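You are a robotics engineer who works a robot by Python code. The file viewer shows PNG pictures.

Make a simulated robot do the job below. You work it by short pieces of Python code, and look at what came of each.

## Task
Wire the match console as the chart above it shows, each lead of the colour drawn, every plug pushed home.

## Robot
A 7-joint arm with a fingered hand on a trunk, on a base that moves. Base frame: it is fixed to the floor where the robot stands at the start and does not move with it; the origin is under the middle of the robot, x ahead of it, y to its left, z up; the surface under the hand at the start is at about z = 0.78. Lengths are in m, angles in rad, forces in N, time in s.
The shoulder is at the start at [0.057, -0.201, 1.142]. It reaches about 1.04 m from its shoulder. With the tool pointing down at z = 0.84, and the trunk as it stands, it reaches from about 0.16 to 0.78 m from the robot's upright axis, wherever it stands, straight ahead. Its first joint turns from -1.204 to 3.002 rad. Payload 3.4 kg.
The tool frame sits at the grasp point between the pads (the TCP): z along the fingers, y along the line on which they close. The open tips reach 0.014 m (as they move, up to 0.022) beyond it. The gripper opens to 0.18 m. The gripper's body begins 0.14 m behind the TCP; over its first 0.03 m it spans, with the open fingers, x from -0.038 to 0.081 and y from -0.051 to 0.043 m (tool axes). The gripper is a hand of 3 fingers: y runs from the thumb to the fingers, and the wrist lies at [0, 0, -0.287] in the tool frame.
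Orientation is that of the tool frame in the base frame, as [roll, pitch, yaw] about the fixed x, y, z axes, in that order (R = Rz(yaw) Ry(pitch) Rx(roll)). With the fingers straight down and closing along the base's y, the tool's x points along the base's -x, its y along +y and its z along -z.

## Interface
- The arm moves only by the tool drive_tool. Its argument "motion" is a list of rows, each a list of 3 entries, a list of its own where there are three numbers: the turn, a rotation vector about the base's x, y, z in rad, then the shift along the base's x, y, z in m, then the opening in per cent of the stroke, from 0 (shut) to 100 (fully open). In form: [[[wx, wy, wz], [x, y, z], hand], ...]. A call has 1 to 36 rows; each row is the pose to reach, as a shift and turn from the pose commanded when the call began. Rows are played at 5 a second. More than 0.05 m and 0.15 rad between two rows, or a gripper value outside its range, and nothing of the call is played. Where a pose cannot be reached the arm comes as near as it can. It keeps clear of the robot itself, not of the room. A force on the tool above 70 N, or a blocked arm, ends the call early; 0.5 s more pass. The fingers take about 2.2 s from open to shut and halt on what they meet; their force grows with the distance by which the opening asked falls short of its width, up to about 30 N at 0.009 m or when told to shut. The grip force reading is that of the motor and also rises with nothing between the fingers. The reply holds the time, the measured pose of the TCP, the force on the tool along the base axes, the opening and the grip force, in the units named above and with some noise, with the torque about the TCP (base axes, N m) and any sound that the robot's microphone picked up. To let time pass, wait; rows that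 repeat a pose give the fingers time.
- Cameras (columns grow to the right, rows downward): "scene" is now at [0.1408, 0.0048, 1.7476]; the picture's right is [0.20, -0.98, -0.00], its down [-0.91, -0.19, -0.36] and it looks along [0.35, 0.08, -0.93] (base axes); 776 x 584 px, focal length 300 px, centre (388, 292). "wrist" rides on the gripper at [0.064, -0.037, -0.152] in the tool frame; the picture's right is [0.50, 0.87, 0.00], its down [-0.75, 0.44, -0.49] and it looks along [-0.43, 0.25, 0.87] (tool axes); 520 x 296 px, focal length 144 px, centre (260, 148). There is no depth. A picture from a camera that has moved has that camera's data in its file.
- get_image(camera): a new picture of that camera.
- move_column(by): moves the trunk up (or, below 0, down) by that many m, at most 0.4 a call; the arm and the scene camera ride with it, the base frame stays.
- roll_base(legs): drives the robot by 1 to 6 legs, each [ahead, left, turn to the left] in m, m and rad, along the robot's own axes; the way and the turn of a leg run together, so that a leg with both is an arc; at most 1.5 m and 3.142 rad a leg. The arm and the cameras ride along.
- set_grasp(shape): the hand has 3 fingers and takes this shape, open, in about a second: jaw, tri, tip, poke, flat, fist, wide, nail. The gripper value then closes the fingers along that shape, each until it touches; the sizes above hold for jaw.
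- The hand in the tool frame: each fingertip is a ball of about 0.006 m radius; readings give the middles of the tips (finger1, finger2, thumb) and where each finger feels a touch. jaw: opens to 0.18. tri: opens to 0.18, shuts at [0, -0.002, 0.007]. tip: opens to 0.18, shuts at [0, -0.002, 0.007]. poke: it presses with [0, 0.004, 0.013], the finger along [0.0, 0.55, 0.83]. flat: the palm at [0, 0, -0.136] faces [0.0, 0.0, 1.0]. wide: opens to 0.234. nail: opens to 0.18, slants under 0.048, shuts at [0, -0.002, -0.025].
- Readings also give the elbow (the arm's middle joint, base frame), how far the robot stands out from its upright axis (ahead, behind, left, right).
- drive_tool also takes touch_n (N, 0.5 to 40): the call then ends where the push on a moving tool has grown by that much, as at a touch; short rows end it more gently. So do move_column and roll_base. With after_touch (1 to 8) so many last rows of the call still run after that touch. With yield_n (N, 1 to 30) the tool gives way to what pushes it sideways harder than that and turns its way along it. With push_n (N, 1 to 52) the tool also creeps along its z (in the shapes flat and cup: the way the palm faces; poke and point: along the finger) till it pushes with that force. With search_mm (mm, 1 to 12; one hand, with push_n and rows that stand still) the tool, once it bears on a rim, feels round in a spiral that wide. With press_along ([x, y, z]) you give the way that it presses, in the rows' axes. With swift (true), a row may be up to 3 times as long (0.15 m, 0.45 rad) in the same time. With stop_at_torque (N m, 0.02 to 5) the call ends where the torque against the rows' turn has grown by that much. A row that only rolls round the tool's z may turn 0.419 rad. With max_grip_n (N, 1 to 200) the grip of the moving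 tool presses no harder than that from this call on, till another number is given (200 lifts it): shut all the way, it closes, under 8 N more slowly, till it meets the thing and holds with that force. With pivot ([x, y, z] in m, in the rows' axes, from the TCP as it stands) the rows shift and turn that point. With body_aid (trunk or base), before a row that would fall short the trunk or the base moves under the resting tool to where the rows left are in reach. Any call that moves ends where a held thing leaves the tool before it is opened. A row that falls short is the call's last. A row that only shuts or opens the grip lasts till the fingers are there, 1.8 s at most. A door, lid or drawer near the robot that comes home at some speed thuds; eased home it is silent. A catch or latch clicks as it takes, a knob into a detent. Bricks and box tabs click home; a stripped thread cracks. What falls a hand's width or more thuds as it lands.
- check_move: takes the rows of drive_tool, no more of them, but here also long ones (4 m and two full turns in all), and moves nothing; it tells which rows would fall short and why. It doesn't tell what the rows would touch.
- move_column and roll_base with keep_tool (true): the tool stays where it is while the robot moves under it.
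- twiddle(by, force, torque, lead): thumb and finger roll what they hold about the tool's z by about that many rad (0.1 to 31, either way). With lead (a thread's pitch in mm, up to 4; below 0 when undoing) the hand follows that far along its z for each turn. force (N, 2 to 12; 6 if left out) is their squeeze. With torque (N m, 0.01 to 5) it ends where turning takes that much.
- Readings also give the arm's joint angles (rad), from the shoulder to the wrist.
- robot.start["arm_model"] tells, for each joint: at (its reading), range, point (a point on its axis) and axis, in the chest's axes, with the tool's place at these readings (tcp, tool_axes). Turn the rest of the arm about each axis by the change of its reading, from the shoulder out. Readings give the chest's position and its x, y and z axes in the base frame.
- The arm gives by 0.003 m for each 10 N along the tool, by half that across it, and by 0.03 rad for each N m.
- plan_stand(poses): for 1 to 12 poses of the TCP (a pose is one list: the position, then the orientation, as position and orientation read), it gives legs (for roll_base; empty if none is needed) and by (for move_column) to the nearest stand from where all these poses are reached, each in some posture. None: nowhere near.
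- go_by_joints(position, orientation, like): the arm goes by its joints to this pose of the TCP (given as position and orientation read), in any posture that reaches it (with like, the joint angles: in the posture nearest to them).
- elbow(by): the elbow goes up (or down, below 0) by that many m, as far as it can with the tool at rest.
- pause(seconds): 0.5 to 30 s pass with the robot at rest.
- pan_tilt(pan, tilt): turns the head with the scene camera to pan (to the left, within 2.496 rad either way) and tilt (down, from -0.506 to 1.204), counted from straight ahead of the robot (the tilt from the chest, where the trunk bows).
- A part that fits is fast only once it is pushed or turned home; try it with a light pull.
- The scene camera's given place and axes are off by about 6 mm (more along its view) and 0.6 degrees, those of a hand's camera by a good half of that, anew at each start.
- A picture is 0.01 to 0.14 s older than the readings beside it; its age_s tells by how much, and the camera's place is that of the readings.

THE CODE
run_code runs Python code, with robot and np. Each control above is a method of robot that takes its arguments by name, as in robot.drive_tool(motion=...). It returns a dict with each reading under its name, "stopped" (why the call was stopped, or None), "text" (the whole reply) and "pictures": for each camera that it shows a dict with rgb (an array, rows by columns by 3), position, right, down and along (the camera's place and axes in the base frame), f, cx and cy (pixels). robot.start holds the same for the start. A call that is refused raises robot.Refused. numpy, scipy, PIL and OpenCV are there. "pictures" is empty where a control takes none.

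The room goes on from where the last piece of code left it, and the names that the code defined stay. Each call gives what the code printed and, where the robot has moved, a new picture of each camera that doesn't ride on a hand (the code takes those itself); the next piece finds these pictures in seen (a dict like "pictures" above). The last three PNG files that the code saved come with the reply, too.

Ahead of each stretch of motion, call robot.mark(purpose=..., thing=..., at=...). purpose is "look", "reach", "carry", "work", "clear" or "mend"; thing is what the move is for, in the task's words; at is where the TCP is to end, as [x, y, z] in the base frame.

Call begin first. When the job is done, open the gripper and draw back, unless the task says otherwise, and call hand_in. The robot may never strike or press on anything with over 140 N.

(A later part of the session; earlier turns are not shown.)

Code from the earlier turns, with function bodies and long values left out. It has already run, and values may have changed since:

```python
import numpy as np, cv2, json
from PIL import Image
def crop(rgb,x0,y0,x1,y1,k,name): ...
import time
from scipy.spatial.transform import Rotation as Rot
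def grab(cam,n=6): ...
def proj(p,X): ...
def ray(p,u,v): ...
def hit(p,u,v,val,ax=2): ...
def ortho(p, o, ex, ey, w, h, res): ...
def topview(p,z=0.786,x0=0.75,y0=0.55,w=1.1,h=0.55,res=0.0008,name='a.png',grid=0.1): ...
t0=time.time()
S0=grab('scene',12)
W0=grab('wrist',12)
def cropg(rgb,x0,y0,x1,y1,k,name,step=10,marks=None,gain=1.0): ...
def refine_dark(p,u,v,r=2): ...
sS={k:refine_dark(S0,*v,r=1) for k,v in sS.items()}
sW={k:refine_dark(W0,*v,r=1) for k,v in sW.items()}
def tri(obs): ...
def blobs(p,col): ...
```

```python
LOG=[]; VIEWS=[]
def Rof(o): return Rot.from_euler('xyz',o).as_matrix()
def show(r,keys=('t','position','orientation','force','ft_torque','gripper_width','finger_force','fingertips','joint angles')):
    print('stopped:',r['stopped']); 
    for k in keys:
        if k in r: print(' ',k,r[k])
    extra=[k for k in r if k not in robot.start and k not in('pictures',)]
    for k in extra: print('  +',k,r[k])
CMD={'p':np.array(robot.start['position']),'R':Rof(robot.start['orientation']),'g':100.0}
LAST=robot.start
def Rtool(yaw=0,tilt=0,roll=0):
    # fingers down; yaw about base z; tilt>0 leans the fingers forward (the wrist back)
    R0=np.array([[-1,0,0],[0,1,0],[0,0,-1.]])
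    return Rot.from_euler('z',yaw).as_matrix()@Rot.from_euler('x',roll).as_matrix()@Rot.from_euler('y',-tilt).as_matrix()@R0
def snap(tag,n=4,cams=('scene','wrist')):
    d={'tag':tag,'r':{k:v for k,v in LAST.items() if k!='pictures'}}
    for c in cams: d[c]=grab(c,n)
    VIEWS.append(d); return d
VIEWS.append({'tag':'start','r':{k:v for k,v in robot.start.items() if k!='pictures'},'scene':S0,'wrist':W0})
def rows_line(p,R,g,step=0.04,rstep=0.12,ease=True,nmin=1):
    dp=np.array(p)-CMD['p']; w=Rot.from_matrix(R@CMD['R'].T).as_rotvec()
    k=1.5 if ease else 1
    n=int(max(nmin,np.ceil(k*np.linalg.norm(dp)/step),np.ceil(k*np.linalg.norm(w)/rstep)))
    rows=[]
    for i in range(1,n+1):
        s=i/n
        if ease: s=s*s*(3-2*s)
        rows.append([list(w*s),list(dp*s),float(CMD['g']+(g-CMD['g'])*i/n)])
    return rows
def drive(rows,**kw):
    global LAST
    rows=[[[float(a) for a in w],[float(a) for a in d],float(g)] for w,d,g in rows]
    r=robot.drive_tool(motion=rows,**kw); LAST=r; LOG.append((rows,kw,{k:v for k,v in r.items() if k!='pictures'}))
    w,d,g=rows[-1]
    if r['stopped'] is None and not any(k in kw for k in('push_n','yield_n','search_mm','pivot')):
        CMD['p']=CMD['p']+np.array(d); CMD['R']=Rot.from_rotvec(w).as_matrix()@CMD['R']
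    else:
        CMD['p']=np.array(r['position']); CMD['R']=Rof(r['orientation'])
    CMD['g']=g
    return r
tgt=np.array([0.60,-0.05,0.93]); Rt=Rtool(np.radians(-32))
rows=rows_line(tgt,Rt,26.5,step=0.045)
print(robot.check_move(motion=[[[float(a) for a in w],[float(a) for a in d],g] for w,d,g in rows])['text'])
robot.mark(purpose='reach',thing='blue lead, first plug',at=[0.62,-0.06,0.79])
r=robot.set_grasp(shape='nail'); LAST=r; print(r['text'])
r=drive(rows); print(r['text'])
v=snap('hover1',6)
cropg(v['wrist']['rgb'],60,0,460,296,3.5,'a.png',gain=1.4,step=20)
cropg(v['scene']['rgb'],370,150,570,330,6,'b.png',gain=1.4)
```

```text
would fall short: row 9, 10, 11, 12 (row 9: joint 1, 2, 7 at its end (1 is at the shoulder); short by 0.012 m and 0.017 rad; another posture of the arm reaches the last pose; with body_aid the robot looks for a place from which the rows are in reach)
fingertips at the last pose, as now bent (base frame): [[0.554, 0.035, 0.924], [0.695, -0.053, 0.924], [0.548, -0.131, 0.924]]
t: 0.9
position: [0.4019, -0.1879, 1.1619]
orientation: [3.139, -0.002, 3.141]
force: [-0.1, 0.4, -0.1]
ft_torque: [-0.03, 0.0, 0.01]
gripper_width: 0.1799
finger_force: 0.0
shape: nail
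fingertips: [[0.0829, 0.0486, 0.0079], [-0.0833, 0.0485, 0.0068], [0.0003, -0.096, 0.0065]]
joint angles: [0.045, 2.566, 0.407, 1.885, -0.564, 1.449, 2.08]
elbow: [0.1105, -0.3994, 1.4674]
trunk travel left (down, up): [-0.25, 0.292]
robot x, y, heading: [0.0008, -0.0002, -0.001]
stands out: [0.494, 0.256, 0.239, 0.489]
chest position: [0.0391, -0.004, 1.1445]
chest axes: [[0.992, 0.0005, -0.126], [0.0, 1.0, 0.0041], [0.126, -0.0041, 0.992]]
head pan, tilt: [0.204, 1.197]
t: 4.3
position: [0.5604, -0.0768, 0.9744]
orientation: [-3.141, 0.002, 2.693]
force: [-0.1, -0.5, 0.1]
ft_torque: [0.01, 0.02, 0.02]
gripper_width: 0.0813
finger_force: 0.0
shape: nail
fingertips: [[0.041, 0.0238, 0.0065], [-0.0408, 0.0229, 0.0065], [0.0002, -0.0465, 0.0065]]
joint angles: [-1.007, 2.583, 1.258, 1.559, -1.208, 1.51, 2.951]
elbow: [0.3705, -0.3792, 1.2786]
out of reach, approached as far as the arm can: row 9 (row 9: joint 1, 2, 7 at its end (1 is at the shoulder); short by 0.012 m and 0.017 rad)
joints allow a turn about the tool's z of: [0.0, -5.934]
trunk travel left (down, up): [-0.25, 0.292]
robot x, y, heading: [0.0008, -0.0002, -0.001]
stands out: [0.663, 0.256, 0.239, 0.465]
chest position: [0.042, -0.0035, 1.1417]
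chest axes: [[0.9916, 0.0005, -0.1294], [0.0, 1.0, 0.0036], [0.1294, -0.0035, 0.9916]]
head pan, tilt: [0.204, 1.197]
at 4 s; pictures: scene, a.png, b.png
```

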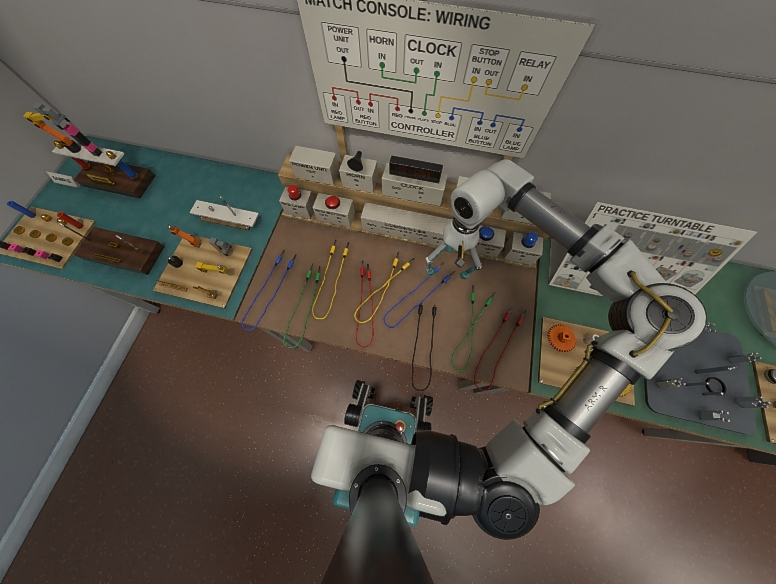

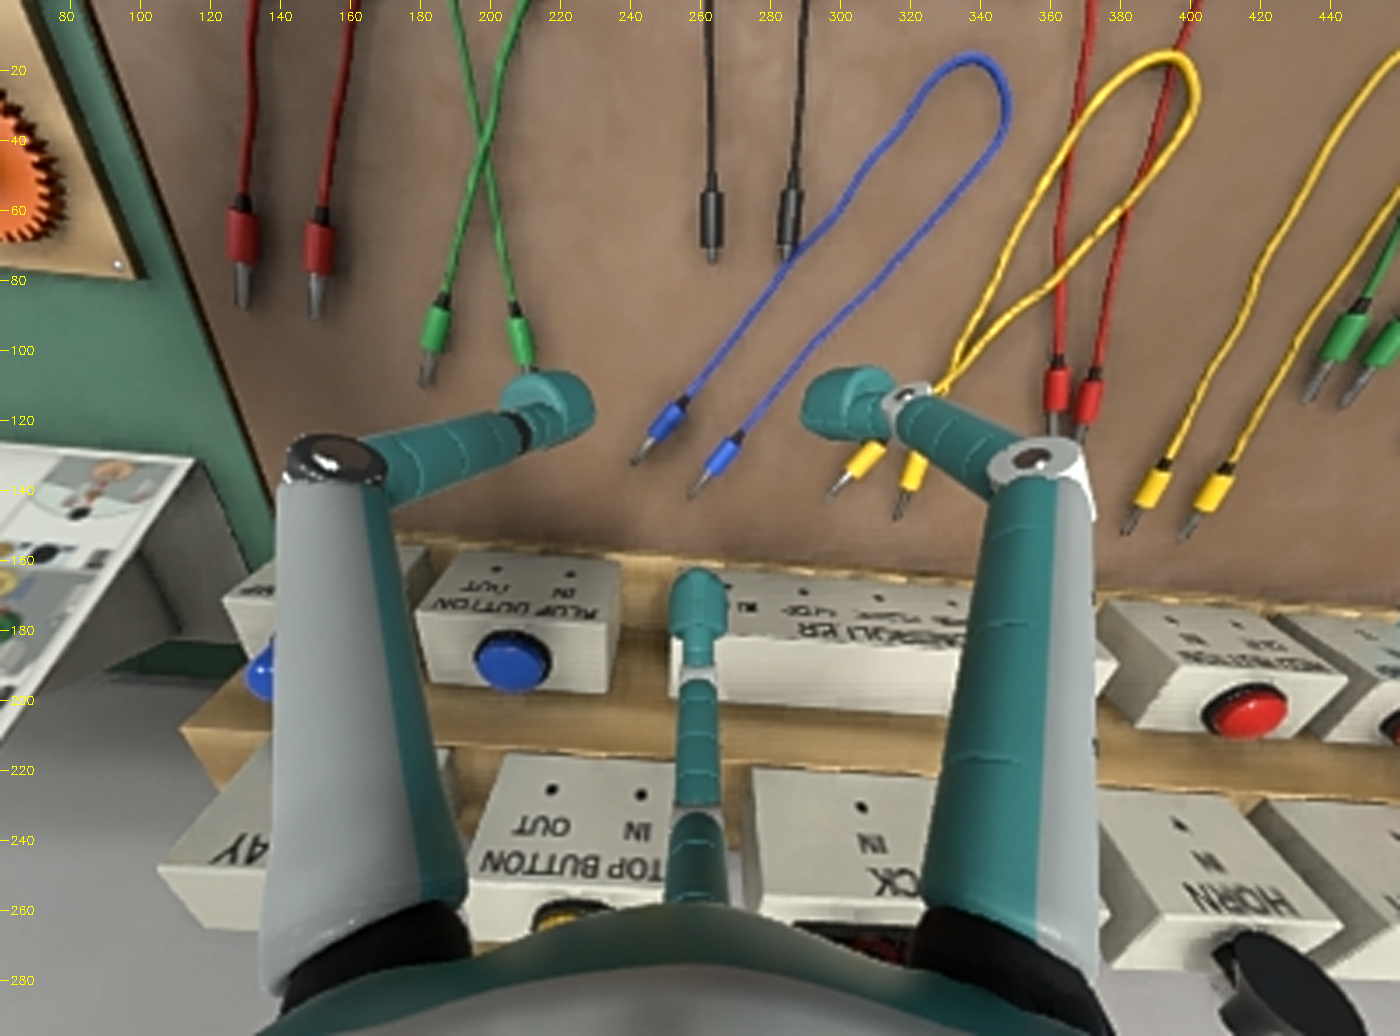

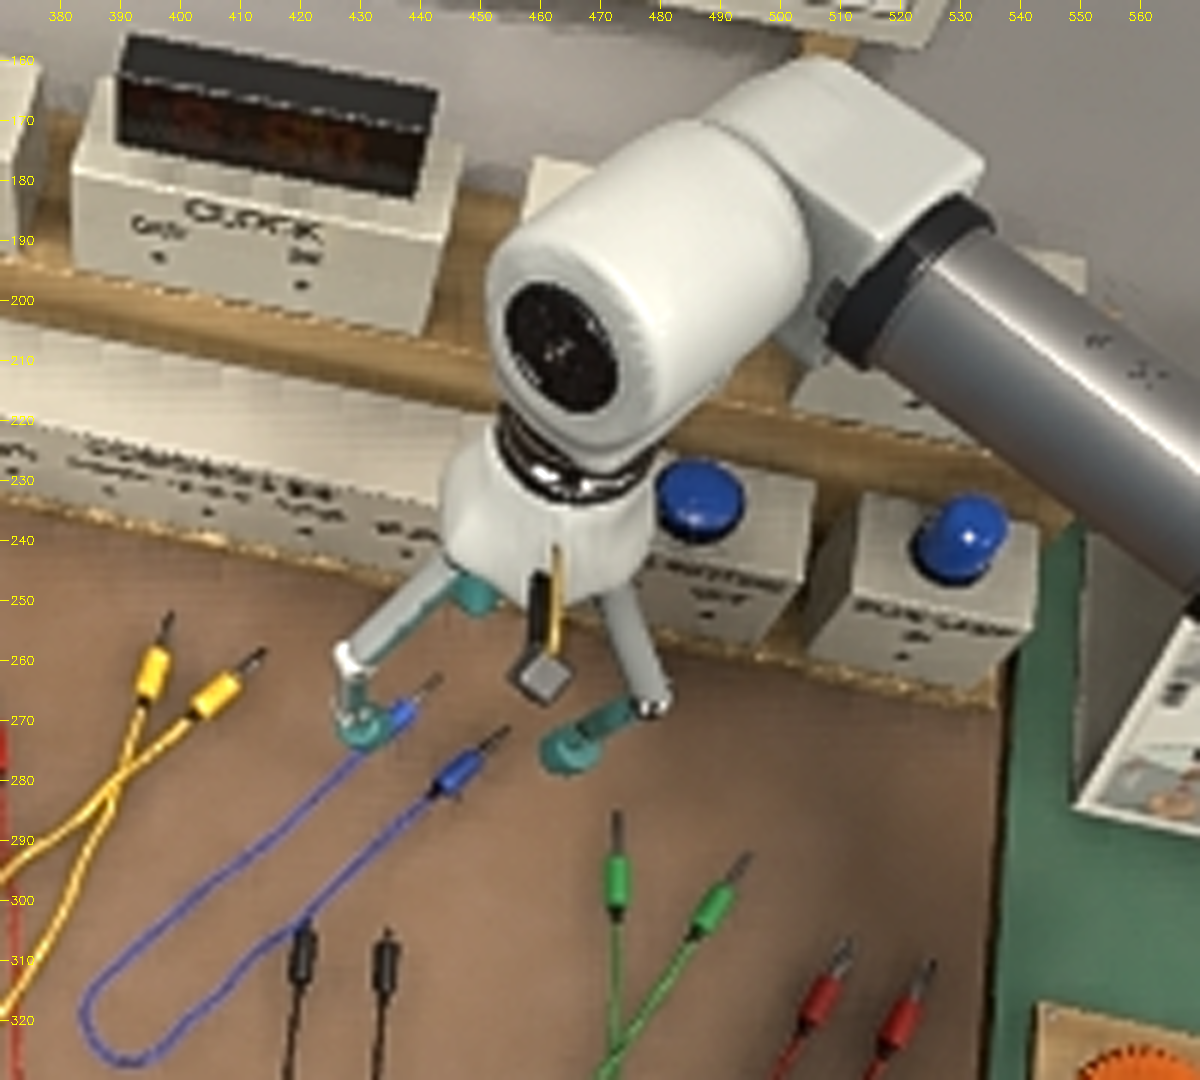

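```python
def to_tool(v,cam):
    r=v['r']; R=Rof(r['orientation']); t=np.array(r['position']); p=dict(v[cam])
    p['position']=R.T@(p['position']-t)
    for k in('right','down','along'): p[k]=R.T@p[k]
    return p
for v in VIEWS:
    p=to_tool(v,'wrist'); print(p['position'],p['right'],p['down'],p['along'])
def fplane(p,u,v,ang,off):
    e=np.array([np.cos(ang),np.sin(ang),0]); n=np.array([-np.sin(ang),np.cos(ang),0])
    d=ray(p,u,v); s=(off-p['position']@n)/(d@n); X=p['position']+s*d
    return np.round([X@e,X[2]],4)
a1=np.radians(30)
for off in(-0.006,-0.009):
    p=to_tool(VIEWS[0],'wrist'); print('open knuckle',fplane(p,365,129.5,a1,off),'distal',fplane(p,348.8,99.3,a1,off+0.002))
    p=to_tool(VIEWS[1],'wrist'); print('0.081 knuckle',fplane(p,355.7,131.4,a1,off),'distal',fplane(p,319.4,112.9,a1,off+0.002))
# finger-plane pictures
ims=[]
for v in VIEWS[:2]:
    p=to_tool(v,'wrist'); p['rgb']=np.clip(p['f32']*1.5,0,255).astype(np.uint8)
    e=np.array([np.cos(a1),np.sin(a1),0]); im=ortho(p,e*(-0.02)+np.array([0,0,-0.15]),e,[0,0,1],0.15,0.19,0.00025).copy()
    for rr in np.arange(0,0.13,0.02): c=int((rr+0.02)/0.00025); cv2.line(im,(c,0),(c,760),(255,255,0),1); cv2.putText(im,'%.2f'%rr,(c+2,12),0,0.4,(255,255,0))
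    for z in np.arange(-0.14,0.04,0.02): c=int((z+0.15)/0.00025); cv2.line(im,(0,c),(600,c),(255,255,0),1); cv2.putText(im,'%.2f'%z,(2,c-2),0,0.4,(255,255,0))
    ims.append(im)
Image.fromarray(np.hstack(ims)).save('a.png')
AM=robot.start['arm_model']; Q0=np.array(AM['at']); QR=np.array(AM['range']); JP=np.array(AM['point']); JA=np.array(AM['axis']); JA/=np.linalg.norm(JA,axis=1)[:,None]
TA=np.array(AM['tool_axes']); TP=np.array(AM['tcp'])
def chest(r): return np.array(r['chest position']),np.array(r['chest axes']).T
def fk(q,ch):
    R=ch[1].copy(); t=ch[0].copy(); P=[];A=[]
    for i in range(7):
        P.append(R@JP[i]+t); A.append(R@JA[i])
        Ri=Rot.from_rotvec(JA[i]*(q[i]-Q0[i])).as_matrix()
        t=t+R@(JP[i]-Ri@JP[i]); R=R@Ri
    return R@TP+t, R@TA.T, np.array(P), np.array(A)
for v in VIEWS:
    p,R,P,A=fk(v['r']['joint angles'],chest(v['r'])); print(p,v['r']['position'],Rot.from_matrix(R@Rof(v['r']['orientation']).T).as_rotvec()); print(P)
```

```text
[ 0.0638 -0.0366 -0.1527] [ 0.5005  0.8657 -0.0002] [-0.7531  0.4352 -0.4934] [-0.4271  0.2471  0.8697]
[ 0.0636 -0.0371 -0.1535] [ 0.4979  0.8671 -0.0007] [-0.7558  0.4336 -0.4907] [-0.4252  0.2449  0.8713]
open knuckle [ 0.0734 -0.0754] distal [ 0.0907 -0.0243]
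0.081 knuckle [ 0.0692 -0.0735] distal [ 0.0655 -0.0211]
open knuckle [ 0.0715 -0.0794] distal [ 0.088  -0.0307]
0.081 knuckle [ 0.0675 -0.0777] distal [ 0.064  -0.0278]
[ 0.398 -0.183  1.165] [0.402, -0.1877, 1.1622] [-0.0044 -0.0013  0.0012]
[[ 0.0562 -0.1253  1.1426]
 [ 0.0562 -0.2002  1.1426]
 [ 0.0638 -0.263   1.2393]
 [ 0.1116 -0.3986  1.4692]
 [ 0.2214 -0.357   1.4822]
 [ 0.3982 -0.1822  1.4522]
 [ 0.3982 -0.1823  1.3971]]
[ 0.5577 -0.0723  0.9777] [0.5604, -0.0768, 0.9744] [-0.0029 -0.0024 -0.0004]
[[ 0.0591 -0.1249  1.1398]
 [ 0.0591 -0.1998  1.1398]
 [ 0.1478 -0.261   1.1813]
 [ 0.3737 -0.3777  1.2758]
 [ 0.4659 -0.3041  1.2803]
 [ 0.5567 -0.0711  1.265 ]
 [ 0.5568 -0.0713  1.2099]]
at 4 s; pictures: a.png
```

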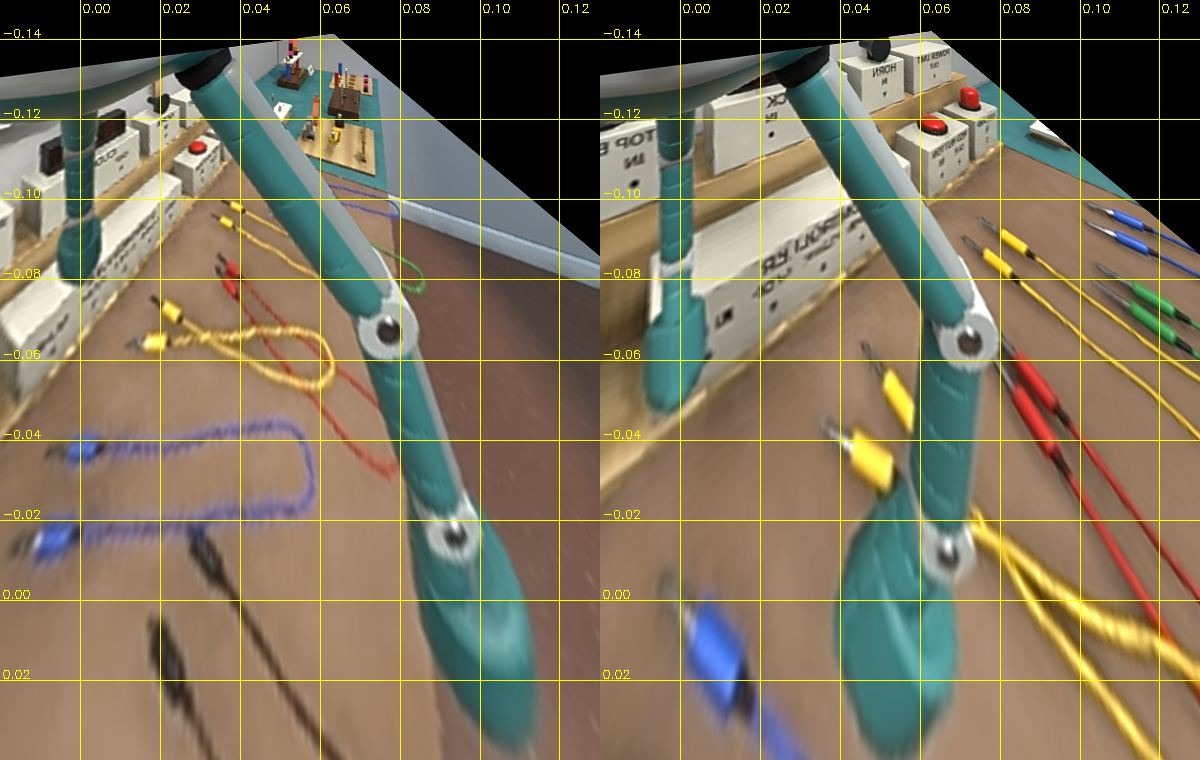

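```python
from scipy.optimize import least_squares
OBS=[]  # (view index, cam, name, u, v)
def add(vi,cam,d,ref=True,r=1):
    for k,uv in d.items():
        if ref: uv=refine_dark(VIEWS[vi][cam],*uv,r=r)
        OBS.append((vi,cam,k,float(uv[0]),float(uv[1])))
add(0,'scene',sS,False); add(0,'wrist',sW,False)
add(1,'wrist',{'BB_OUT':(202,162.6),'BB_IN':(223.1,164),'C_STOP':(289.4,169.1),'C_CLK':(311.4,170.9),'RB_IN':(394.9,177.1),'RB_OUT':(413.4,178.6),'ST_OUT':(217.7,225.7),'ST_IN':(243.1,227.1),'CLK_IN':(306,230.6),'HORN':(397.4,235.4)})
add(1,'scene',{'BB_OUT':(487.8,252.5),'BL':(520.5,259.5),'CLK_OUT':(396.6,192.7),'CLK_IN':(420.2,197.2),'C_STOP':(421.1,238.4),'C_CLK':(404.7,234.8),'PWR':(313.1,176.3),'RL':(296.4,212.6),'RB_IN':(340,221.4)})
def score(f,col):
    R,G,B=f[...,0],f[...,1],f[...,2]; s=R+G+B+30
    return {'y':((R+G)/2-B)/s/0.36,'b':((B-R)/s+0.13)/0.45,'g':((G-R)/s+0.08)/0.33,'r':((R-G)/s-0.08)/0.48,'k':(330-s)/170}[col]
def body_centroid(p,X,col,k=8):
    uv=proj(p,X); dep=(X-p['position'])@p['along']; px=p['f']/dep; h=int(0.024*px*1.3)+3
    x0,y0=int(uv[0])-h,int(uv[1])-h
    if x0<0 or y0<0: return None
    f=cv2.resize(p['f32'][y0:y0+2*h,x0:x0+2*h],None,fx=k,fy=k,interpolation=cv2.INTER_CUBIC)
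    sc=score(f,col); lo=np.median(sc); hi=np.percentile(sc,98); m=(sc>lo+0.45*(hi-lo)).astype(np.uint8)
    d=int(0.009*px*k)|1; m=cv2.morphologyEx(m,cv2.MORPH_CLOSE,cv2.getStructuringElement(cv2.MORPH_ELLIPSE,(d//2|1,d//2|1))); m=cv2.morphologyEx(m,cv2.MORPH_OPEN,cv2.getStructuringElement(cv2.MORPH_ELLIPSE,(d,d)))
    n,l,st,c=cv2.connectedComponentsWithStats(m)
    if n<2: return None
    c=(c[1:]+0.5)/k+[x0,y0]; return c[np.argmin(np.linalg.norm(c-uv,axis=1))]
PL={'Y1a':(0.6306,0.3149),'Y1b':(0.6306,0.2666),'Y2a':(0.6247,0.0823),'Y2b':(0.619,0.0434),'B1a':(0.553,0.493),'B1b':(0.5419,0.4459),'B2a':(0.6218,-0.0604),'B2b':(0.598,-0.104),'G1a':(0.517,0.3709),'G1b':(0.5143,0.3374),'G2a':(0.5489,-0.2015),'G2b':(0.5431,-0.2551),'R1a':(0.5665,0.1895),'R1b':(0.5602,0.1642),'R2a':(0.502,-0.318),'R2b':(0.496,-0.364),'Ka':(0.47,-0.034),'Kb':(0.475,-0.081)}
ims=[]
for vi,cam in[(0,'scene'),(0,'wrist'),(1,'wrist')]:
    p=VIEWS[vi][cam]; mk=[];mk2=[]
    for n,(x,y) in PL.items():
        X=np.array([x,y,0.787]); c=body_centroid(p,X,n[0].lower()); 
        print(vi,cam,n,proj(p,X),c)
```

```text
0 scene Y1a [333.1079 249.0625] [333.1358 249.1655]
0 scene Y1b [345.9608 251.4171] [345.7799 251.8892]
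0 scene Y2a [395.5101 261.9996] [395.4972 262.0229]
0 scene Y2b [405.9353 265.3775] [405.6599 265.8343]
0 scene B1a [279.4882 258.9129] [279.1447 259.6064]
0 scene B1b [291.0116 263.9977] [290.9145 264.1004]
0 scene B2a [435.0014 269.9999] [435.52   269.9703]
0 scene B2b [446.3736 278.3186] [446.3786 278.1545]
0 scene G1a [309.0951 274.0711] [309.3191 274.0476]
0 scene G1b [318.0244 276.5079] [317.9572 276.4876]
0 scene G2a [472.8827 296.5066] [472.6389 296.5161]
0 scene G2b [488.548  301.0701] [488.5937 300.9931]
0 scene R1a [362.5133 270.9895] [362.4481 271.2519]
0 scene R1b [369.0925 273.8928] [368.9755 274.354 ]
0 scene R2a [506.5329 316.0929] [506.5069 317.4043]
0 scene R2b [520.4803 320.5056] [519.4635 320.2147]
0 scene Ka [420.5288 308.6403] [420.3671 309.0442]
0 scene Kb [434.6218 309.9451] [434.1274 310.7145]
0 wrist Y1a [324.284 187.077] [325.6751 187.0011]
0 wrist Y1b [316.8226 183.4542] [318.1704 183.7812]
0 wrist Y2a [286.6074 167.5225] [287.9984 168.145 ]
0 wrist Y2b [280.2098 163.1513] [282.2717 163.9158]
0 wrist B1a [361.5167 190.1919] [360.5206 190.3092]
0 wrist B1b [356.7178 185.3276] [361.1678 185.8167]
0 wrist B2a [259.7879 153.7697] [260.5059 155.373 ]
0 wrist B2b [253.5596 145.0998] [254.8848 146.9986]
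0 wrist G1a [349.7643 176.0815] [354.9086 176.5153]
0 wrist G1b [345.1007 172.9258] [349.87   173.0795]
0 wrist G2a [237.4575 124.2215] [238.8294 126.7996]
0 wrist G2b [225.1458 116.1257] [226.4452 119.062 ]
0 wrist R1a [313.2234 168.0424] [312.2583 166.9489]
0 wrist R1b [309.7939 164.8274] [312.2568 166.9585]
0 wrist R2a [213.1882  97.4083] [215.0077 100.8888]
0 wrist R2b [201.0517  88.7866] [203.5013  93.5078]
0 wrist Ka [285.0929 127.9398] [285.6994 129.3281]
0 wrist Kb [274.2557 123.2566] [275.183  124.8654]
1 wrist Y1a [406.1518 141.3584] [406.4022 140.6796]
1 wrist Y1b [388.4859 140.1607] [389.2699 139.0688]
1 wrist Y2a [320.2398 133.3958] [321.0267 135.1552]
1 wrist Y2b [305.791  130.3029] [307.431  130.9938]
1 wrist B1a [495.1739 117.5984] [496.2238 114.8347]
1 wrist B1b [480.5835 111.6411] [480.6551 110.2043]
1 wrist B2a [264.9244 128.5384] [266.5006 130.4853]
1 wrist B2b [247.9203 118.1559] [250.6852 120.4828]
1 wrist G1a [458.4132  98.3605] [457.0726  97.8716]
1 wrist G1b [445.1865  95.9914] [444.317   96.0961]
1 wrist G2a [205.0442  93.798 ] [208.9434  97.2414]
1 wrist G2b [180.1847  89.1651] [184.7608  93.7242]
1 wrist R1a [371.0071 114.0788] [366.3587 112.879 ]
1 wrist R1b [361.8275 110.6909] [366.3585 112.8795]
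1 wrist R2a [145.0163  65.3642] [151.4279  70.8045]
1 wrist R2b [120.714   60.0433] [129.7085  67.505 ]
1 wrist Ka [284.7478  58.8874] [286.2694  56.24  ]
1 wrist Kb [261.2525  59.8057] [263.4502  62.5025]
at 4 s; pictures: none, as the robot has not moved
```

```python
good={(0,'scene'):[n for n in PL if n not in('R2a',)],(0,'wrist'):['Y1a','Y1b','Y2a','Y2b','B2a','B2b','G2a','G2b','R2a','R2b','Kb'],(1,'wrist'):['Y1a','Y1b','Y2b','B1a','B1b','B2a','B2b','G1a','G1b','G2b','R2a','R2b','Kb']}
for (vi,cam),ns in good.items():
    for n in ns:
        c=body_centroid(VIEWS[vi][cam],np.array([*PL[n],0.787]),n[0].lower()); OBS.append((vi,cam,'p_'+n,*c))
LOW=['RL','RB_OUT','RB_IN','C_RED','C_PWR','C_CLK','C_STOP','C_BLUE','BB_IN','BB_OUT','BL']; UP=['PWR','HORN','CLK_OUT','CLK_IN','ST_IN','ST_OUT','RELAY']
CAL={'scene':np.zeros(7),'wrist':np.zeros(7)}
def cal(p,cam,c=None):
    c=CAL[cam] if c is None else c
    M=np.stack([p['right'],p['down'],p['along']],1); U,_,Vt=np.linalg.svd(M); M=U@Vt
    q=dict(p); q['position']=p['position']+M@c[:3]; M=M@Rot.from_rotvec(c[3:6]).as_matrix()
    q['right'],q['down'],q['along']=M.T; q['f']=p['f']*(1+c[6]); return q
def BA(verbose=True,fs=0.004,extra=None):
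    global SOCK,PTS,CON
    pn=sorted({o[2] for o in OBS if o[2].startswith('p_')}); fn=sorted({o[2] for o in OBS if o[2].startswith('f_')})
    vk=sorted({(o[0],o[1]) for o in OBS})
    y0=[.47,.363,.307,.186,.128,.068,.009,-.05,-.167,-.225,-.33,.40,.249,.115,.04,-.1,-.156,-.28]
    def init(n):
        ob=[o for o in OBS if o[2]==n]; o=ob[0]
        if n.startswith('p_'): return hit(VIEWS[o[0]][o[1]],o[3],o[4],0.787)[:2]
        return tri([(VIEWS[o[0]][o[1]],o[3:5]) for o in ob])[0]
    x0=np.concatenate([np.zeros(14),[-0.035,0.715,0.83,0.785,0.955,0.787],y0]+[init(n) for n in pn]+[init(n) for n in fn]+[np.zeros(6*len(vk))])
    def unpack(x):
        th,xl,zl,xu,zu,zp=x[14:20]; Rz=Rot.from_euler('z',th).as_matrix(); P={}
        for i,n in enumerate(LOW+UP): P[n]=Rz@np.array([xl if n in LOW else xu,x[20+i],zl if n in LOW else zu])
        j=38
        for n in pn: P[n]=np.array([x[j],x[j+1],zp]); j+=2
        for n in fn: P[n]=x[j:j+3]; j+=3
        return P,x[j:].reshape(-1,6)
    def res(x,split=False):
        P,dv=unpack(x); C={'scene':x[:7],'wrist':x[7:14]}; cams={k:cal(VIEWS[k[0]][k[1]],k[1],C[k[1]]+np.r_[dv[i],0]) for i,k in enumerate(vk)}
        e=np.array([proj(cams[(o[0],o[1])],P[o[2]])-o[3:5] for o in OBS])
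        if split: return e
        w=np.array([1/0.35 if o[2].startswith('p_') else 1/0.2 for o in OBS])[:,None]
        pr=[x[:7]/[.004,.004,.008,.007,.007,.007,fs],x[7:14]/[.002,.002,.004,.004,.004,.004,fs],(dv/[.0002,.0002,.0002,.0005,.0005,.0005]).ravel()]
        if extra: pr.append(np.array(extra(P,x)))
        return np.concatenate([(e*w).ravel()]+pr)
    s=least_squares(res,x0,loss='soft_l1',f_scale=2,x_scale=0.001); x=s.x
    sd=np.sqrt(np.diag(np.linalg.pinv(s.jac.T@s.jac)))
    CAL['scene']=x[:7]; CAL['wrist']=x[7:14]; PTS,_=unpack(x); SOCK={n:PTS[n] for n in LOW+UP}; CON=x[14:20]
    e=res(x,True)
    if verbose:
        print('scene',x[:7],'\n  sd',sd[:7]); print('wrist',x[7:14],'\n  sd',sd[7:14]); print('con',x[14:20],'\n  sd',sd[14:20]); print('y',x[20:38],'\n  sd',sd[20:38]); print('rms',np.sqrt((e**2).mean()))
        for o,ee in zip(OBS,e):
            if np.abs(ee).max()>0.7: print(o,ee)
BA()
for k,v in PTS.items(): print(k,v)
```

```text
scene [-0.0006 -0.0012  0.0015 -0.0015 -0.0045 -0.0102  0.    ] 
  sd [0.003  0.0033 0.0054 0.0033 0.0029 0.0034 0.0037]
wrist [ 0.0014 -0.002  -0.0047  0.0044 -0.0024  0.0042  0.0011] 
  sd [0.0016 0.002  0.0037 0.0021 0.0018 0.0034 0.0036]
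con [-0.0236  0.7218  0.8115  0.7966  0.9368  0.7832] 
  sd [0.0041 0.0019 0.0039 0.002  0.0038 0.0038]
y [ 0.5058  0.3935  0.3371  0.2143  0.1539  0.0936  0.0336 -0.0265 -0.149  -0.2052 -0.3175  0.4355  0.2789  0.1439  0.0638 -0.0787 -0.1351 -0.2679] 
  sd [0.0052 0.0047 0.0044 0.004  0.0038 0.0036 0.0034 0.0034 0.0033 0.0033 0.0034 0.0048 0.0042 0.0036 0.0034 0.0032 0.0032 0.0033]
rms 0.10684193409514148
RL [0.7335 0.4887 0.8115]
RB_OUT [0.7309 0.3764 0.8115]
RB_IN [0.7295 0.32   0.8115]
C_RED [0.7266 0.1972 0.8115]
C_PWR [0.7252 0.1368 0.8115]
C_CLK [0.7238 0.0766 0.8115]
C_STOP [0.7224 0.0166 0.8115]
C_BLUE [ 0.721  -0.0435  0.8115]
BB_IN [ 0.7181 -0.166   0.8115]
BB_OUT [ 0.7167 -0.2222  0.8115]
BL [ 0.7141 -0.3344  0.8115]
PWR [0.8066 0.4166 0.9368]
HORN [0.8029 0.26   0.9368]
CLK_OUT [0.7998 0.1251 0.9368]
CLK_IN [0.7979 0.045  0.9368]
ST_IN [ 0.7945 -0.0975  0.9368]
ST_OUT [ 0.7932 -0.1538  0.9368]
RELAY [ 0.7901 -0.2866  0.9368]
p_B1a [0.5449 0.5004 0.7832]
p_B1b [0.5367 0.4533 0.7832]
p_B2a [ 0.6241 -0.0554  0.7832]
p_B2b [ 0.6002 -0.0972  0.7832]
p_G1a [0.5136 0.3763 0.7832]
p_G1b [0.5116 0.344  0.7832]
p_G2a [ 0.5519 -0.1953  0.7832]
p_G2b [ 0.5471 -0.2495  0.7832]
p_Ka [ 0.4697 -0.029   0.7832]
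p_Kb [ 0.4739 -0.0752  0.7832]
p_R1a [0.5643 0.1958 0.7832]
p_R1b [0.5575 0.1704 0.7832]
p_R2a [ 0.5052 -0.3115  0.7832]
p_R2b [ 0.5018 -0.3556  0.7832]
p_Y1a [0.6274 0.3216 0.7832]
p_Y1b [0.6265 0.2736 0.7832]
p_Y2a [0.6239 0.0891 0.7832]
p_Y2b [0.6176 0.0509 0.7832]
at 4 s; pictures: none, as the robot has not moved
```

```python
def faceview(p,xf,y0,y1,z0,z1,res=0.0007,gain=1.4):
    Rz=Rot.from_euler('z',CON[0]).as_matrix(); q=dict(p); q['rgb']=np.clip(p['f32']*gain,0,255).astype(np.uint8)
    im=ortho(q,Rz@np.array([xf,y0,z1]),Rz@np.array([0,-1,0]),[0,0,-1],y0-y1,z1-z0,res).copy()
    for z in np.arange(np.ceil(z0/0.02)*0.02,z1,0.02):
        r=int((z1-z)/res); cv2.line(im,(0,r),(14,r),(255,255,0),1); cv2.putText(im,'%.2f'%z,(16,r+4),0,0.4,(255,255,0),1)
        for c in range(100,im.shape[1],100): cv2.line(im,(c,r),(c+4,r),(255,255,0),1)
    return im
ims=[]
for vi,cam in[(0,'scene'),(0,'wrist'),(1,'wrist')]:
    p=cal(VIEWS[vi][cam],cam); ims+=[faceview(p,CON[3],0.58,-0.4,0.88,1.03),faceview(p,CON[1],0.58,-0.4,0.76,0.90)]
Image.fromarray(np.vstack(ims)).save('a.png')
p=cal(VIEWS[1]['wrist'],'wrist'); p['rgb']=np.clip(p['f32']*1.4,0,255).astype(np.uint8)
topview(p,z=CON[5],x0=0.69,y0=0.13,w=0.42,h=0.28,res=0.0003,name='b.png',grid=0.02);
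```

```text
at 4 s; pictures: a.png, b.png
```

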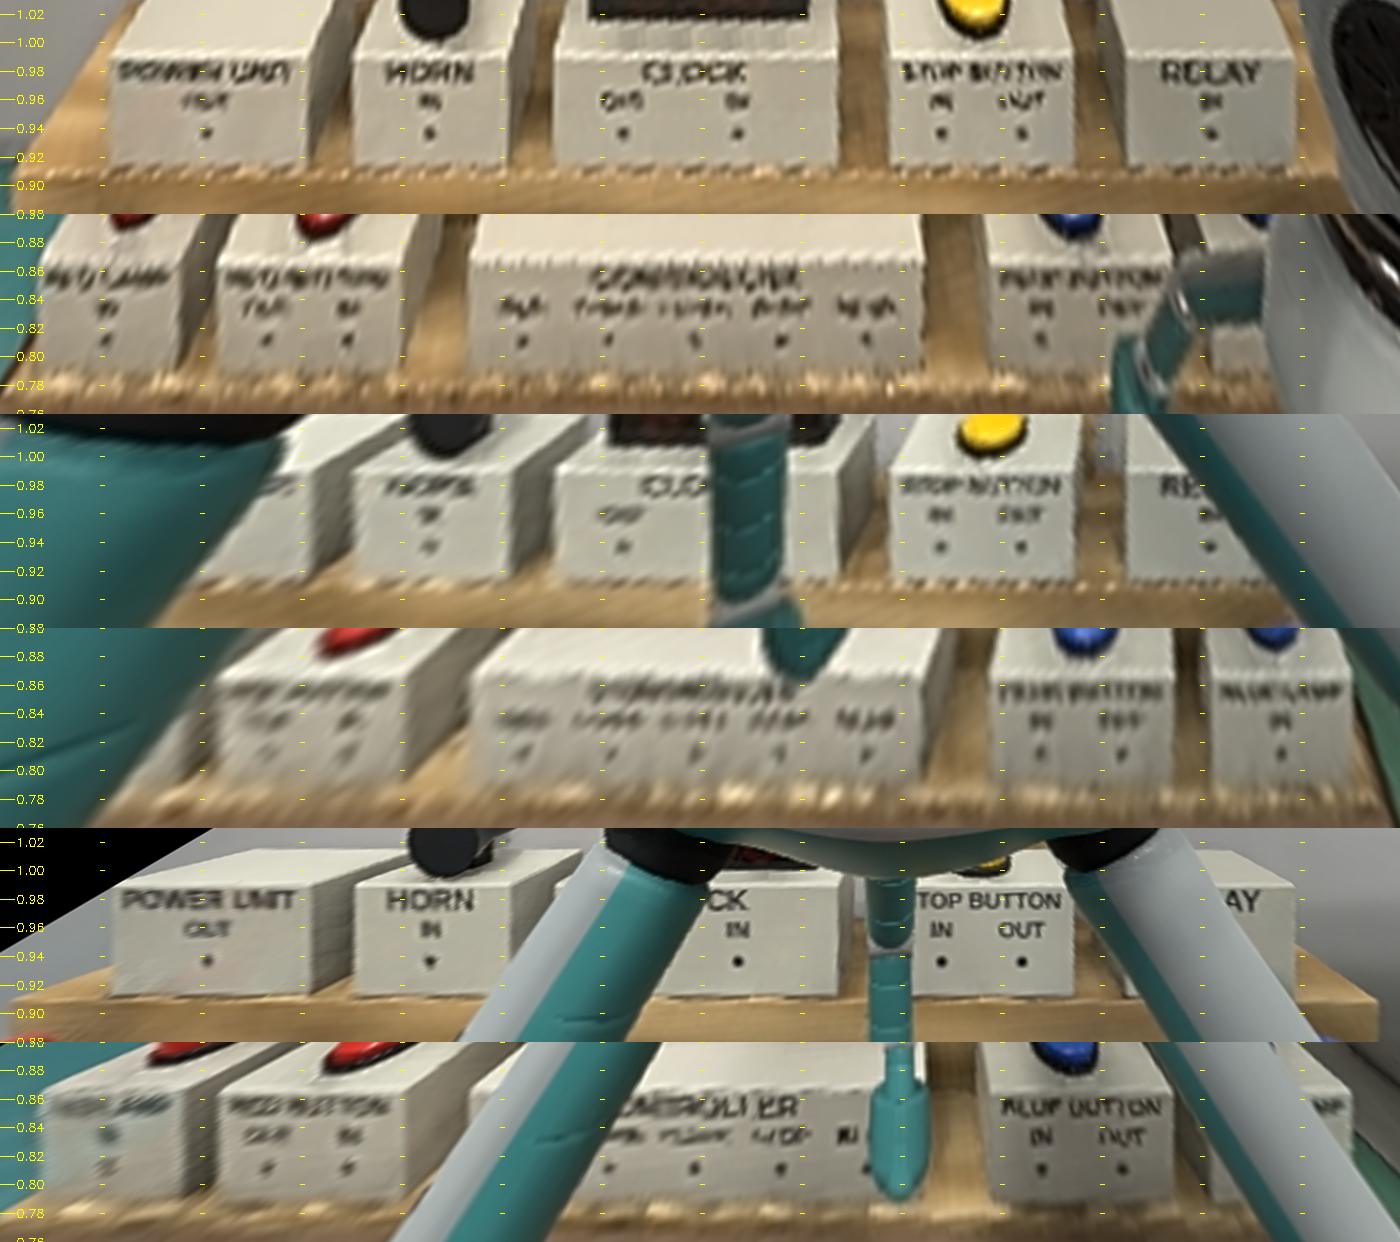

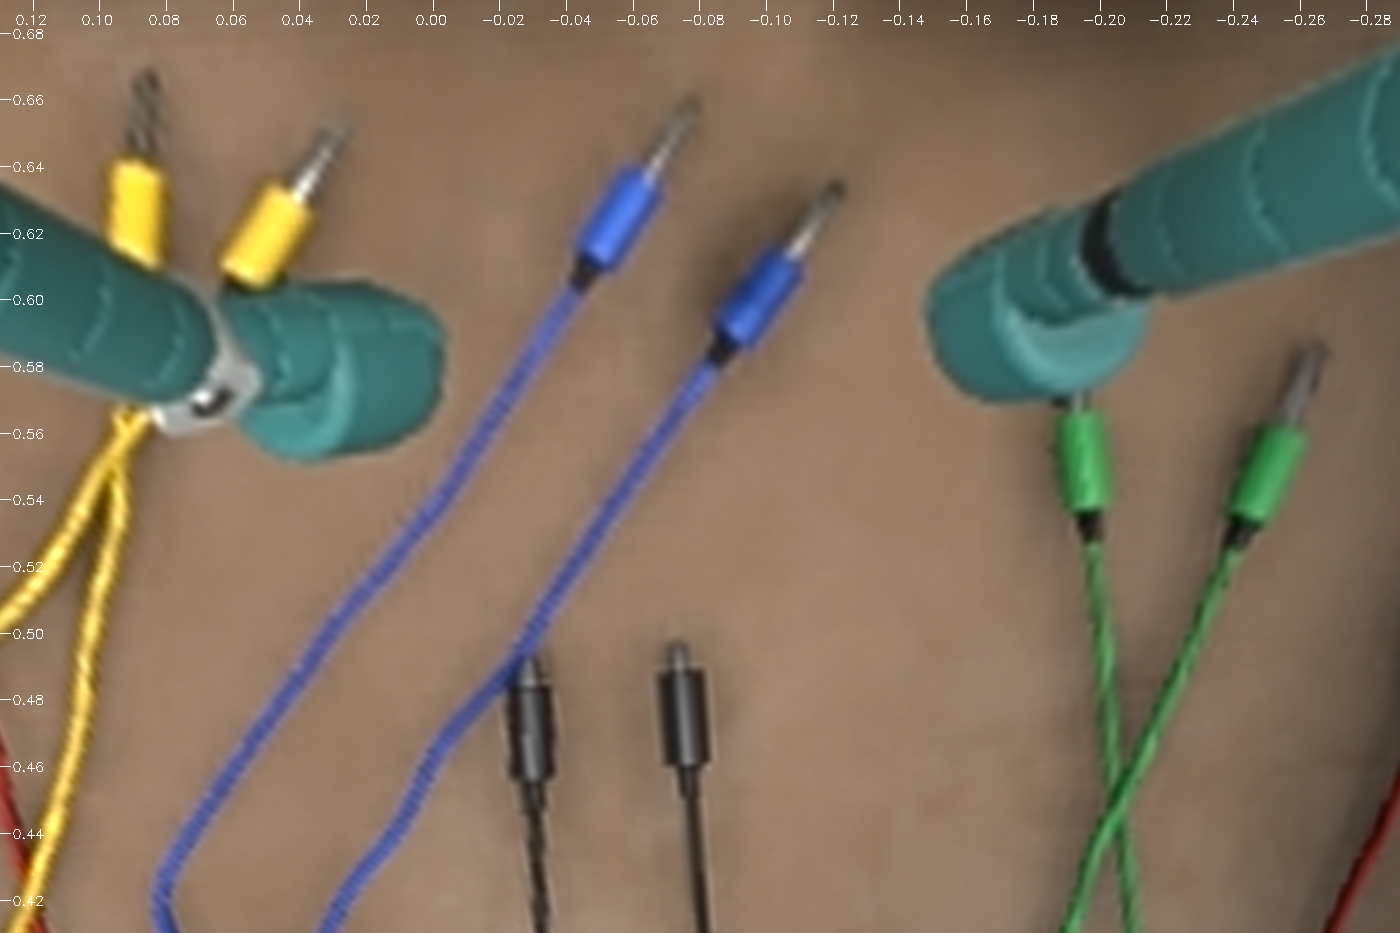

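```python
def Rg(yaw,th,front='thumb',roll=0):
    # pen grip: 'front' finger on top, hand leaning back by th, plug pointing along yaw
    spin={'thumb':90,'f2':-30,'f1':210}[front]
    R0=np.array([[-1,0,0],[0,1,0],[0,0,-1.]])
    return (Rot.from_euler('z',yaw)*Rot.from_euler('x',roll)*Rot.from_euler('y',-th)*Rot.from_euler('z',np.radians(spin))).as_matrix()@R0
def ik(p,R,q0,ch,wc=0.02,qref=None):
    mid=QR.mean(1); half=(QR[:,1]-QR[:,0])/2
    def f(q):
        pp,RR,P,A=fk(q,ch)
        reg=wc*((q-mid)/half)**3 if qref is None else wc*(q-qref)
        return np.r_[(pp-p)*10,Rot.from_matrix(RR@R.T).as_rotvec()*3,reg]
    s=least_squares(f,np.clip(q0,QR[:,0]+1e-3,QR[:,1]-1e-3),bounds=(QR[:,0],QR[:,1]),max_nfev=60)
    return s.x,np.linalg.norm(s.fun[:6])
ch=chest(LAST); th=np.radians(50)
rng=np.random.default_rng(0)
for front in('thumb','f1'):
  for name,p,yaw in[('B2a',[0.62,-0.055,0.785],-30),('C_BLUE',[0.70,-0.043,0.812],-1.4),('BL',[0.69,-0.334,0.812],-1.4),('RELAY',[0.77,-0.287,0.937],-1.4),('C_RED',[0.70,0.197,0.812],-1.4),('HORN',[0.78,0.26,0.937],-1.4),('K',[0.47,-0.03,0.785],3),('R2',[0.5,-0.35,0.785],-20)]:
    sols=[]
    for t in range(7):
        q0=np.array(LAST['joint angles']) if t==0 else rng.uniform(QR[:,0],QR[:,1])
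        q,e=ik(np.array(p),Rg(np.radians(yaw),th,front),q0,ch)
        if e<0.01 and not any(np.abs(q-s).max()<0.2 for s in sols): sols.append(q)
    for q in sols: print(front,name,np.round(q,2),'elbow',np.round(fk(q,ch)[2][3],2),'margin',np.round(np.minimum(q-QR[:,0],QR[:,1]-q).min(),2))
    if not sols: print(front,name,'none')
```

```text
thumb B2a [ 1.82  0.18 -2.05  1.77 -2.28  1.61  2.25] elbow [ 0.44 -0.24  1.17] margin 0.4
thumb C_BLUE [ 0.87  0.44 -1.15  1.96  0.05 -1.52 -1.94] elbow [ 0.31 -0.34  0.88] margin 0.49
thumb C_BLUE [ 0.39 -0.26 -0.08  2.01  2.86  1.4  -0.02] elbow [ 0.19 -0.1   0.79] margin 0.0
thumb C_BLUE [ 1.6   0.55 -1.69  1.85 -2.59  1.3   1.53] elbow [ 0.4  -0.37  1.1 ] margin 0.28
thumb BL [-0.93  2.14  0.63  1.91 -2.56  0.64  1.57] elbow [ 0.27 -0.51  1.23] margin 0.23
thumb BL [ 0.99  1.21 -0.99  1.89 -2.44  0.89  0.86] elbow [ 0.19 -0.55  1.05] margin 0.42
thumb BL [ 0.87  1.2  -1.16  2.08  0.32 -0.93 -1.9 ] elbow [ 0.18 -0.55  1.03] margin 0.43
thumb RELAY [-0.82  2.3   0.74  1.68 -2.04  0.63  1.18] elbow [ 0.29 -0.47  1.28] margin 0.27
thumb RELAY [ 1.62  1.04 -1.41  1.7  -2.2   1.01  0.83] elbow [ 0.28 -0.52  1.13] margin 0.66
thumb RELAY [ 2.41 -0.31  2.55  1.68 -1.11 -0.58  1.46] elbow [ 0.36 -0.1   1.36] margin 0.01
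thumb RELAY [-0.79  2.28  0.5   1.97  0.58 -0.65 -1.39] elbow [ 0.29 -0.48  1.28] margin 0.28
thumb C_RED [ 1.71 -0.11 -1.84  1.32 -2.4   1.31  1.69] elbow [ 0.44 -0.13  1.14] margin 0.29
thumb HORN [ 1.82 -0.29 -1.7   0.83 -2.21  1.22  1.31] elbow [ 0.42 -0.06  1.18] margin 0.11
thumb K [ 1.72  0.36 -2.03  2.42 -2.67  1.71  2.12] elbow [ 0.43 -0.31  1.13] margin 0.1
thumb K [ 0.13  0.27 -1.01  2.4  -0.56 -1.62 -2.32] elbow [ 0.08 -0.28  0.76] margin 0.11
thumb K [ 0.82  0.6  -1.67  2.46 -0.24 -1.83 -1.59] elbow [ 0.27 -0.39  0.88] margin 0.05
thumb R2 [-0.9   2.05  0.48  2.45 -2.82  1.29  2.07] elbow [ 0.24 -0.54  1.21] margin 0.04
thumb R2 [ 0.05 -0.34  0.22  2.46 -0.27 -1.4   3.  ] elbow [ 0.06 -0.08  0.77] margin 0.0
thumb R2 [ 0.33  1.36 -1.02  2.49 -0.13 -1.35 -1.39] elbow [ 0.1  -0.57  1.04] margin 0.03
thumb R2 [-0.87  2.1  -0.05  2.48 -0.14 -1.28 -0.7 ] elbow [ 0.24 -0.53  1.22] margin 0.03
thumb R2 [ 0.08  1.27 -0.26  2.45 -2.83  1.36  1.33] elbow [ 0.08 -0.57  1.02] margin 0.03
f1 B2a [ 1.87  0.15 -2.11  1.77 -2.23  1.56  0.2 ] elbow [ 0.44 -0.23  1.19] margin 0.45
f1 B2a [ 1.07  0.34 -1.54  1.95  0.14 -2.01  2.94] elbow [ 0.36 -0.3   0.92] margin 0.0
f1 B2a [ 0.35 -0.17 -0.45  2.06  2.39  1.69 -1.46] elbow [ 0.17 -0.12  0.78] margin 0.23
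f1 B2a [ 0.4  -0.14 -0.74  1.79 -0.75 -1.71  2.07] elbow [ 0.18 -0.13  0.78] margin 0.27
f1 C_BLUE [ 0.9   0.46 -1.19  1.97  0.07 -1.52  2.29] elbow [ 0.32 -0.34  0.89] margin 0.49
f1 C_BLUE [ 1.73  0.51 -1.85  1.84 -2.53  1.24 -0.45] elbow [ 0.41 -0.36  1.14] margin 0.33
f1 C_BLUE [ 0.59  0.16 -0.76  1.92 -0.19 -1.52  1.84] elbow [ 0.25 -0.24  0.81] margin 0.49
f1 C_BLUE [ 0.39 -0.26 -0.08  2.01  2.86  1.4  -2.11] elbow [ 0.19 -0.1   0.79] margin 0.0
f1 BL [-1.05  2.03  0.5   2.04  0.11 -0.7   2.94] elbow [ 0.24 -0.54  1.18] margin 0.06
f1 BL [ 0.39  0.13  0.09  2.05  0.13 -1.44  1.05] elbow [ 0.19 -0.25  0.78] margin 0.47
f1 BL [ 0.61  1.11 -0.82  2.08  0.34 -1.01  2.12] elbow [ 0.17 -0.53  0.98] margin 0.43
f1 BL [ 0.33  0.54 -0.19  2.07  0.28 -1.3   1.48] elbow [ 0.16 -0.39  0.82] margin 0.44
f1 BL [ 1.02  1.22 -1.03  1.89 -2.44  0.89 -1.22] elbow [ 0.19 -0.55  1.05] margin 0.42
f1 RELAY [-0.91  2.2   0.69  1.98  0.63 -0.74  2.65] elbow [ 0.28 -0.5   1.24] margin 0.24
f1 RELAY [-0.81  2.3   0.73  1.68 -2.04  0.63 -0.91] elbow [ 0.29 -0.47  1.28] margin 0.27
f1 RELAY [ 1.91  1.02 -1.8   1.69 -2.14  0.88 -1.15] elbow [ 0.28 -0.51  1.18] margin 0.73
f1 RELAY [ 0.87  0.75 -0.62  1.96  0.49 -1.4   1.79] elbow [ 0.28 -0.45  0.94] margin 0.56
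f1 C_RED [ 0.73 -0.29 -0.66  1.54  2.73  1.51 -1.44] elbow [ 0.28 -0.07  0.85] margin 0.11
f1 C_RED [ 0.94 -0.15 -1.25  1.43 -0.11 -1.57  2.31] elbow [ 0.34 -0.11  0.89] margin 0.26
f1 C_RED [ 1.72 -0.12 -1.85  1.31 -2.38  1.3  -0.39] elbow [ 0.44 -0.12  1.14] margin 0.28
f1 HORN [ 1.82 -0.3  -1.7   0.83 -2.21  1.22 -0.78] elbow [ 0.42 -0.06  1.18] margin 0.11
f1 HORN [ 1.45 -0.29 -1.43  1.09  0.41 -1.46  2.44] elbow [ 0.41 -0.06  1.06] margin 0.12
f1 K [-0.06  0.06 -0.84  2.38 -0.65 -1.49  1.6 ] elbow [ 0.01 -0.2   0.76] margin 0.13
f1 K [ 0.14  0.28 -1.02  2.4  -0.56 -1.63  1.88] elbow [ 0.08 -0.28  0.76] margin 0.11
f1 R2 [-0.88  2.09  0.44  2.45 -2.82  1.28  0.03] elbow [ 0.25 -0.53  1.22] margin 0.04
at 4 s; pictures: none, as the robot has not moved
```

```python
def ik_elbow(p,R,ch,ez,q0):
    def f(q):
        pp,RR,P,A=fk(q,ch)
        return np.r_[(pp-p)*10,Rot.from_matrix(RR@R.T).as_rotvec()*3,(P[3][2]-ez)]
    s=least_squares(f,np.clip(q0,QR[:,0]+1e-3,QR[:,1]-1e-3),bounds=(QR[:,0],QR[:,1]),max_nfev=80)
    return s.x,np.linalg.norm(s.fun[:6])
qn=np.array(LAST['joint angles'])
for pt in([0.57,-0.025,0.90],[0.55,-0.015,0.95]):
  for ez in(1.15,1.22,1.28):
    q,e=ik_elbow(np.array(pt),Rg(np.radians(-30),th),ch,ez,np.array([1.82,0.18,-2.05,1.77,-2.28,1.61,2.25]))
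    print(pt,ez,np.round(q,2),round(e,4))
    tr=np.array([fk(qn+(q-qn)*s,ch)[0] for s in np.linspace(0,1,9)]); print(np.round(tr.T,2))
# straight-line following in the present family
q=qn.copy(); p0=CMD['p']; R0_=CMD['R']; Rt=Rg(np.radians(-30),th); w=Rot.from_matrix(Rt@R0_.T).as_rotvec()
for s in np.linspace(0,1,11):
    q,e=ik(p0+(np.array([0.57,-0.025,0.90])-p0)*s,Rot.from_rotvec(w*s).as_matrix()@R0_,q,ch,wc=0.05,qref=q); print(np.round(q,2),round(e,4))
print(robot.plan_stand(poses=[[0.62,-0.055,0.785,*Rot.from_matrix(Rt).as_euler('xyz')]]))
```

```text
[0.57, -0.025, 0.9] 1.15 [ 1.73  0.24 -1.63  1.94 -2.3   2.01  2.07] 0.0001
[[ 0.56  0.57  0.5   0.43  0.42  0.46  0.5   0.54  0.57]
 [-0.07 -0.32 -0.49 -0.55 -0.49 -0.36 -0.21 -0.1  -0.03]
 [ 0.98  1.02  1.01  0.92  0.82  0.76  0.77  0.82  0.9 ]]
[0.57, -0.025, 0.9] 1.22 [ 1.93  0.19 -1.84  1.92 -2.12  1.83  2.21] 0.0
[[ 0.56  0.57  0.5   0.44  0.44  0.48  0.51  0.53  0.57]
 [-0.07 -0.32 -0.49 -0.53 -0.45 -0.3  -0.15 -0.05 -0.03]
 [ 0.98  1.02  1.01  0.91  0.82  0.77  0.79  0.83  0.9 ]]
[0.57, -0.025, 0.9] 1.28 [ 2.11  0.11 -2.02  1.91 -1.97  1.65  2.31] 0.0
[[ 0.56  0.58  0.51  0.46  0.47  0.51  0.52  0.52  0.57]
 [-0.07 -0.32 -0.49 -0.51 -0.4  -0.23 -0.08 -0.01 -0.03]
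 [ 0.98  1.03  1.01  0.91  0.82  0.79  0.81  0.84  0.9 ]]
[0.55, -0.015, 0.95] 1.15 [ 1.88  0.21 -1.64  1.96 -2.13  2.01  2.13] 0.0079
[[ 0.56  0.57  0.5   0.44  0.43  0.47  0.51  0.53  0.55]
 [-0.07 -0.31 -0.48 -0.53 -0.46 -0.32 -0.17 -0.07 -0.02]
 [ 0.98  1.03  1.02  0.94  0.84  0.8   0.83  0.88  0.95]]
[0.55, -0.015, 0.95] 1.22 [ 1.92  0.2  -1.68  1.95 -2.09  1.97  2.16] 0.0
[[ 0.56  0.57  0.5   0.44  0.44  0.48  0.51  0.53  0.55]
 [-0.07 -0.31 -0.48 -0.52 -0.45 -0.31 -0.16 -0.06 -0.02]
 [ 0.98  1.03  1.02  0.94  0.85  0.81  0.83  0.88  0.95]]
[0.55, -0.015, 0.95] 1.28 [ 2.09  0.15 -1.85  1.94 -1.95  1.8   2.25] 0.0
[[ 0.56  0.57  0.5   0.45  0.46  0.5   0.52  0.52  0.55]
 [-0.07 -0.31 -0.48 -0.51 -0.41 -0.25 -0.1  -0.02 -0.02]
 [ 0.98  1.03  1.02  0.93  0.85  0.83  0.85  0.89  0.95]]
[-1.15  2.57  1.33  1.5  -1.3   1.45  3.  ] 0.2858
[-1.15  2.57  1.35  1.57 -1.39  1.48  2.94] 0.4171
[-1.15  2.57  1.37  1.63 -1.47  1.51  2.86] 0.5419
[-1.15  2.57  1.38  1.7  -1.55  1.53  2.76] 0.6532
[-1.15  2.57  1.39  1.76 -1.63  1.55  2.67] 0.7498
[-1.15  2.57  1.4   1.83 -1.71  1.57  2.57] 0.8303
[-1.15  2.57  1.4   1.9  -1.8   1.58  2.47] 0.8936
[-1.15  2.57  1.39  1.97 -1.88  1.59  2.37] 0.9389
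[-1.15  2.57  1.38  2.03 -1.97  1.6   2.26] 0.9653
[-1.15  2.57  1.37  2.1  -2.06  1.6   2.16] 0.9725
[-1.15  2.57  1.35  2.16 -2.15  1.59  2.05] 0.9602
{'stopped': None, 'text': 'legs: []\nby: 0.0', 'legs': [], 'by': 0.0, 'pictures': {}}
at 4 s; pictures: scene
```

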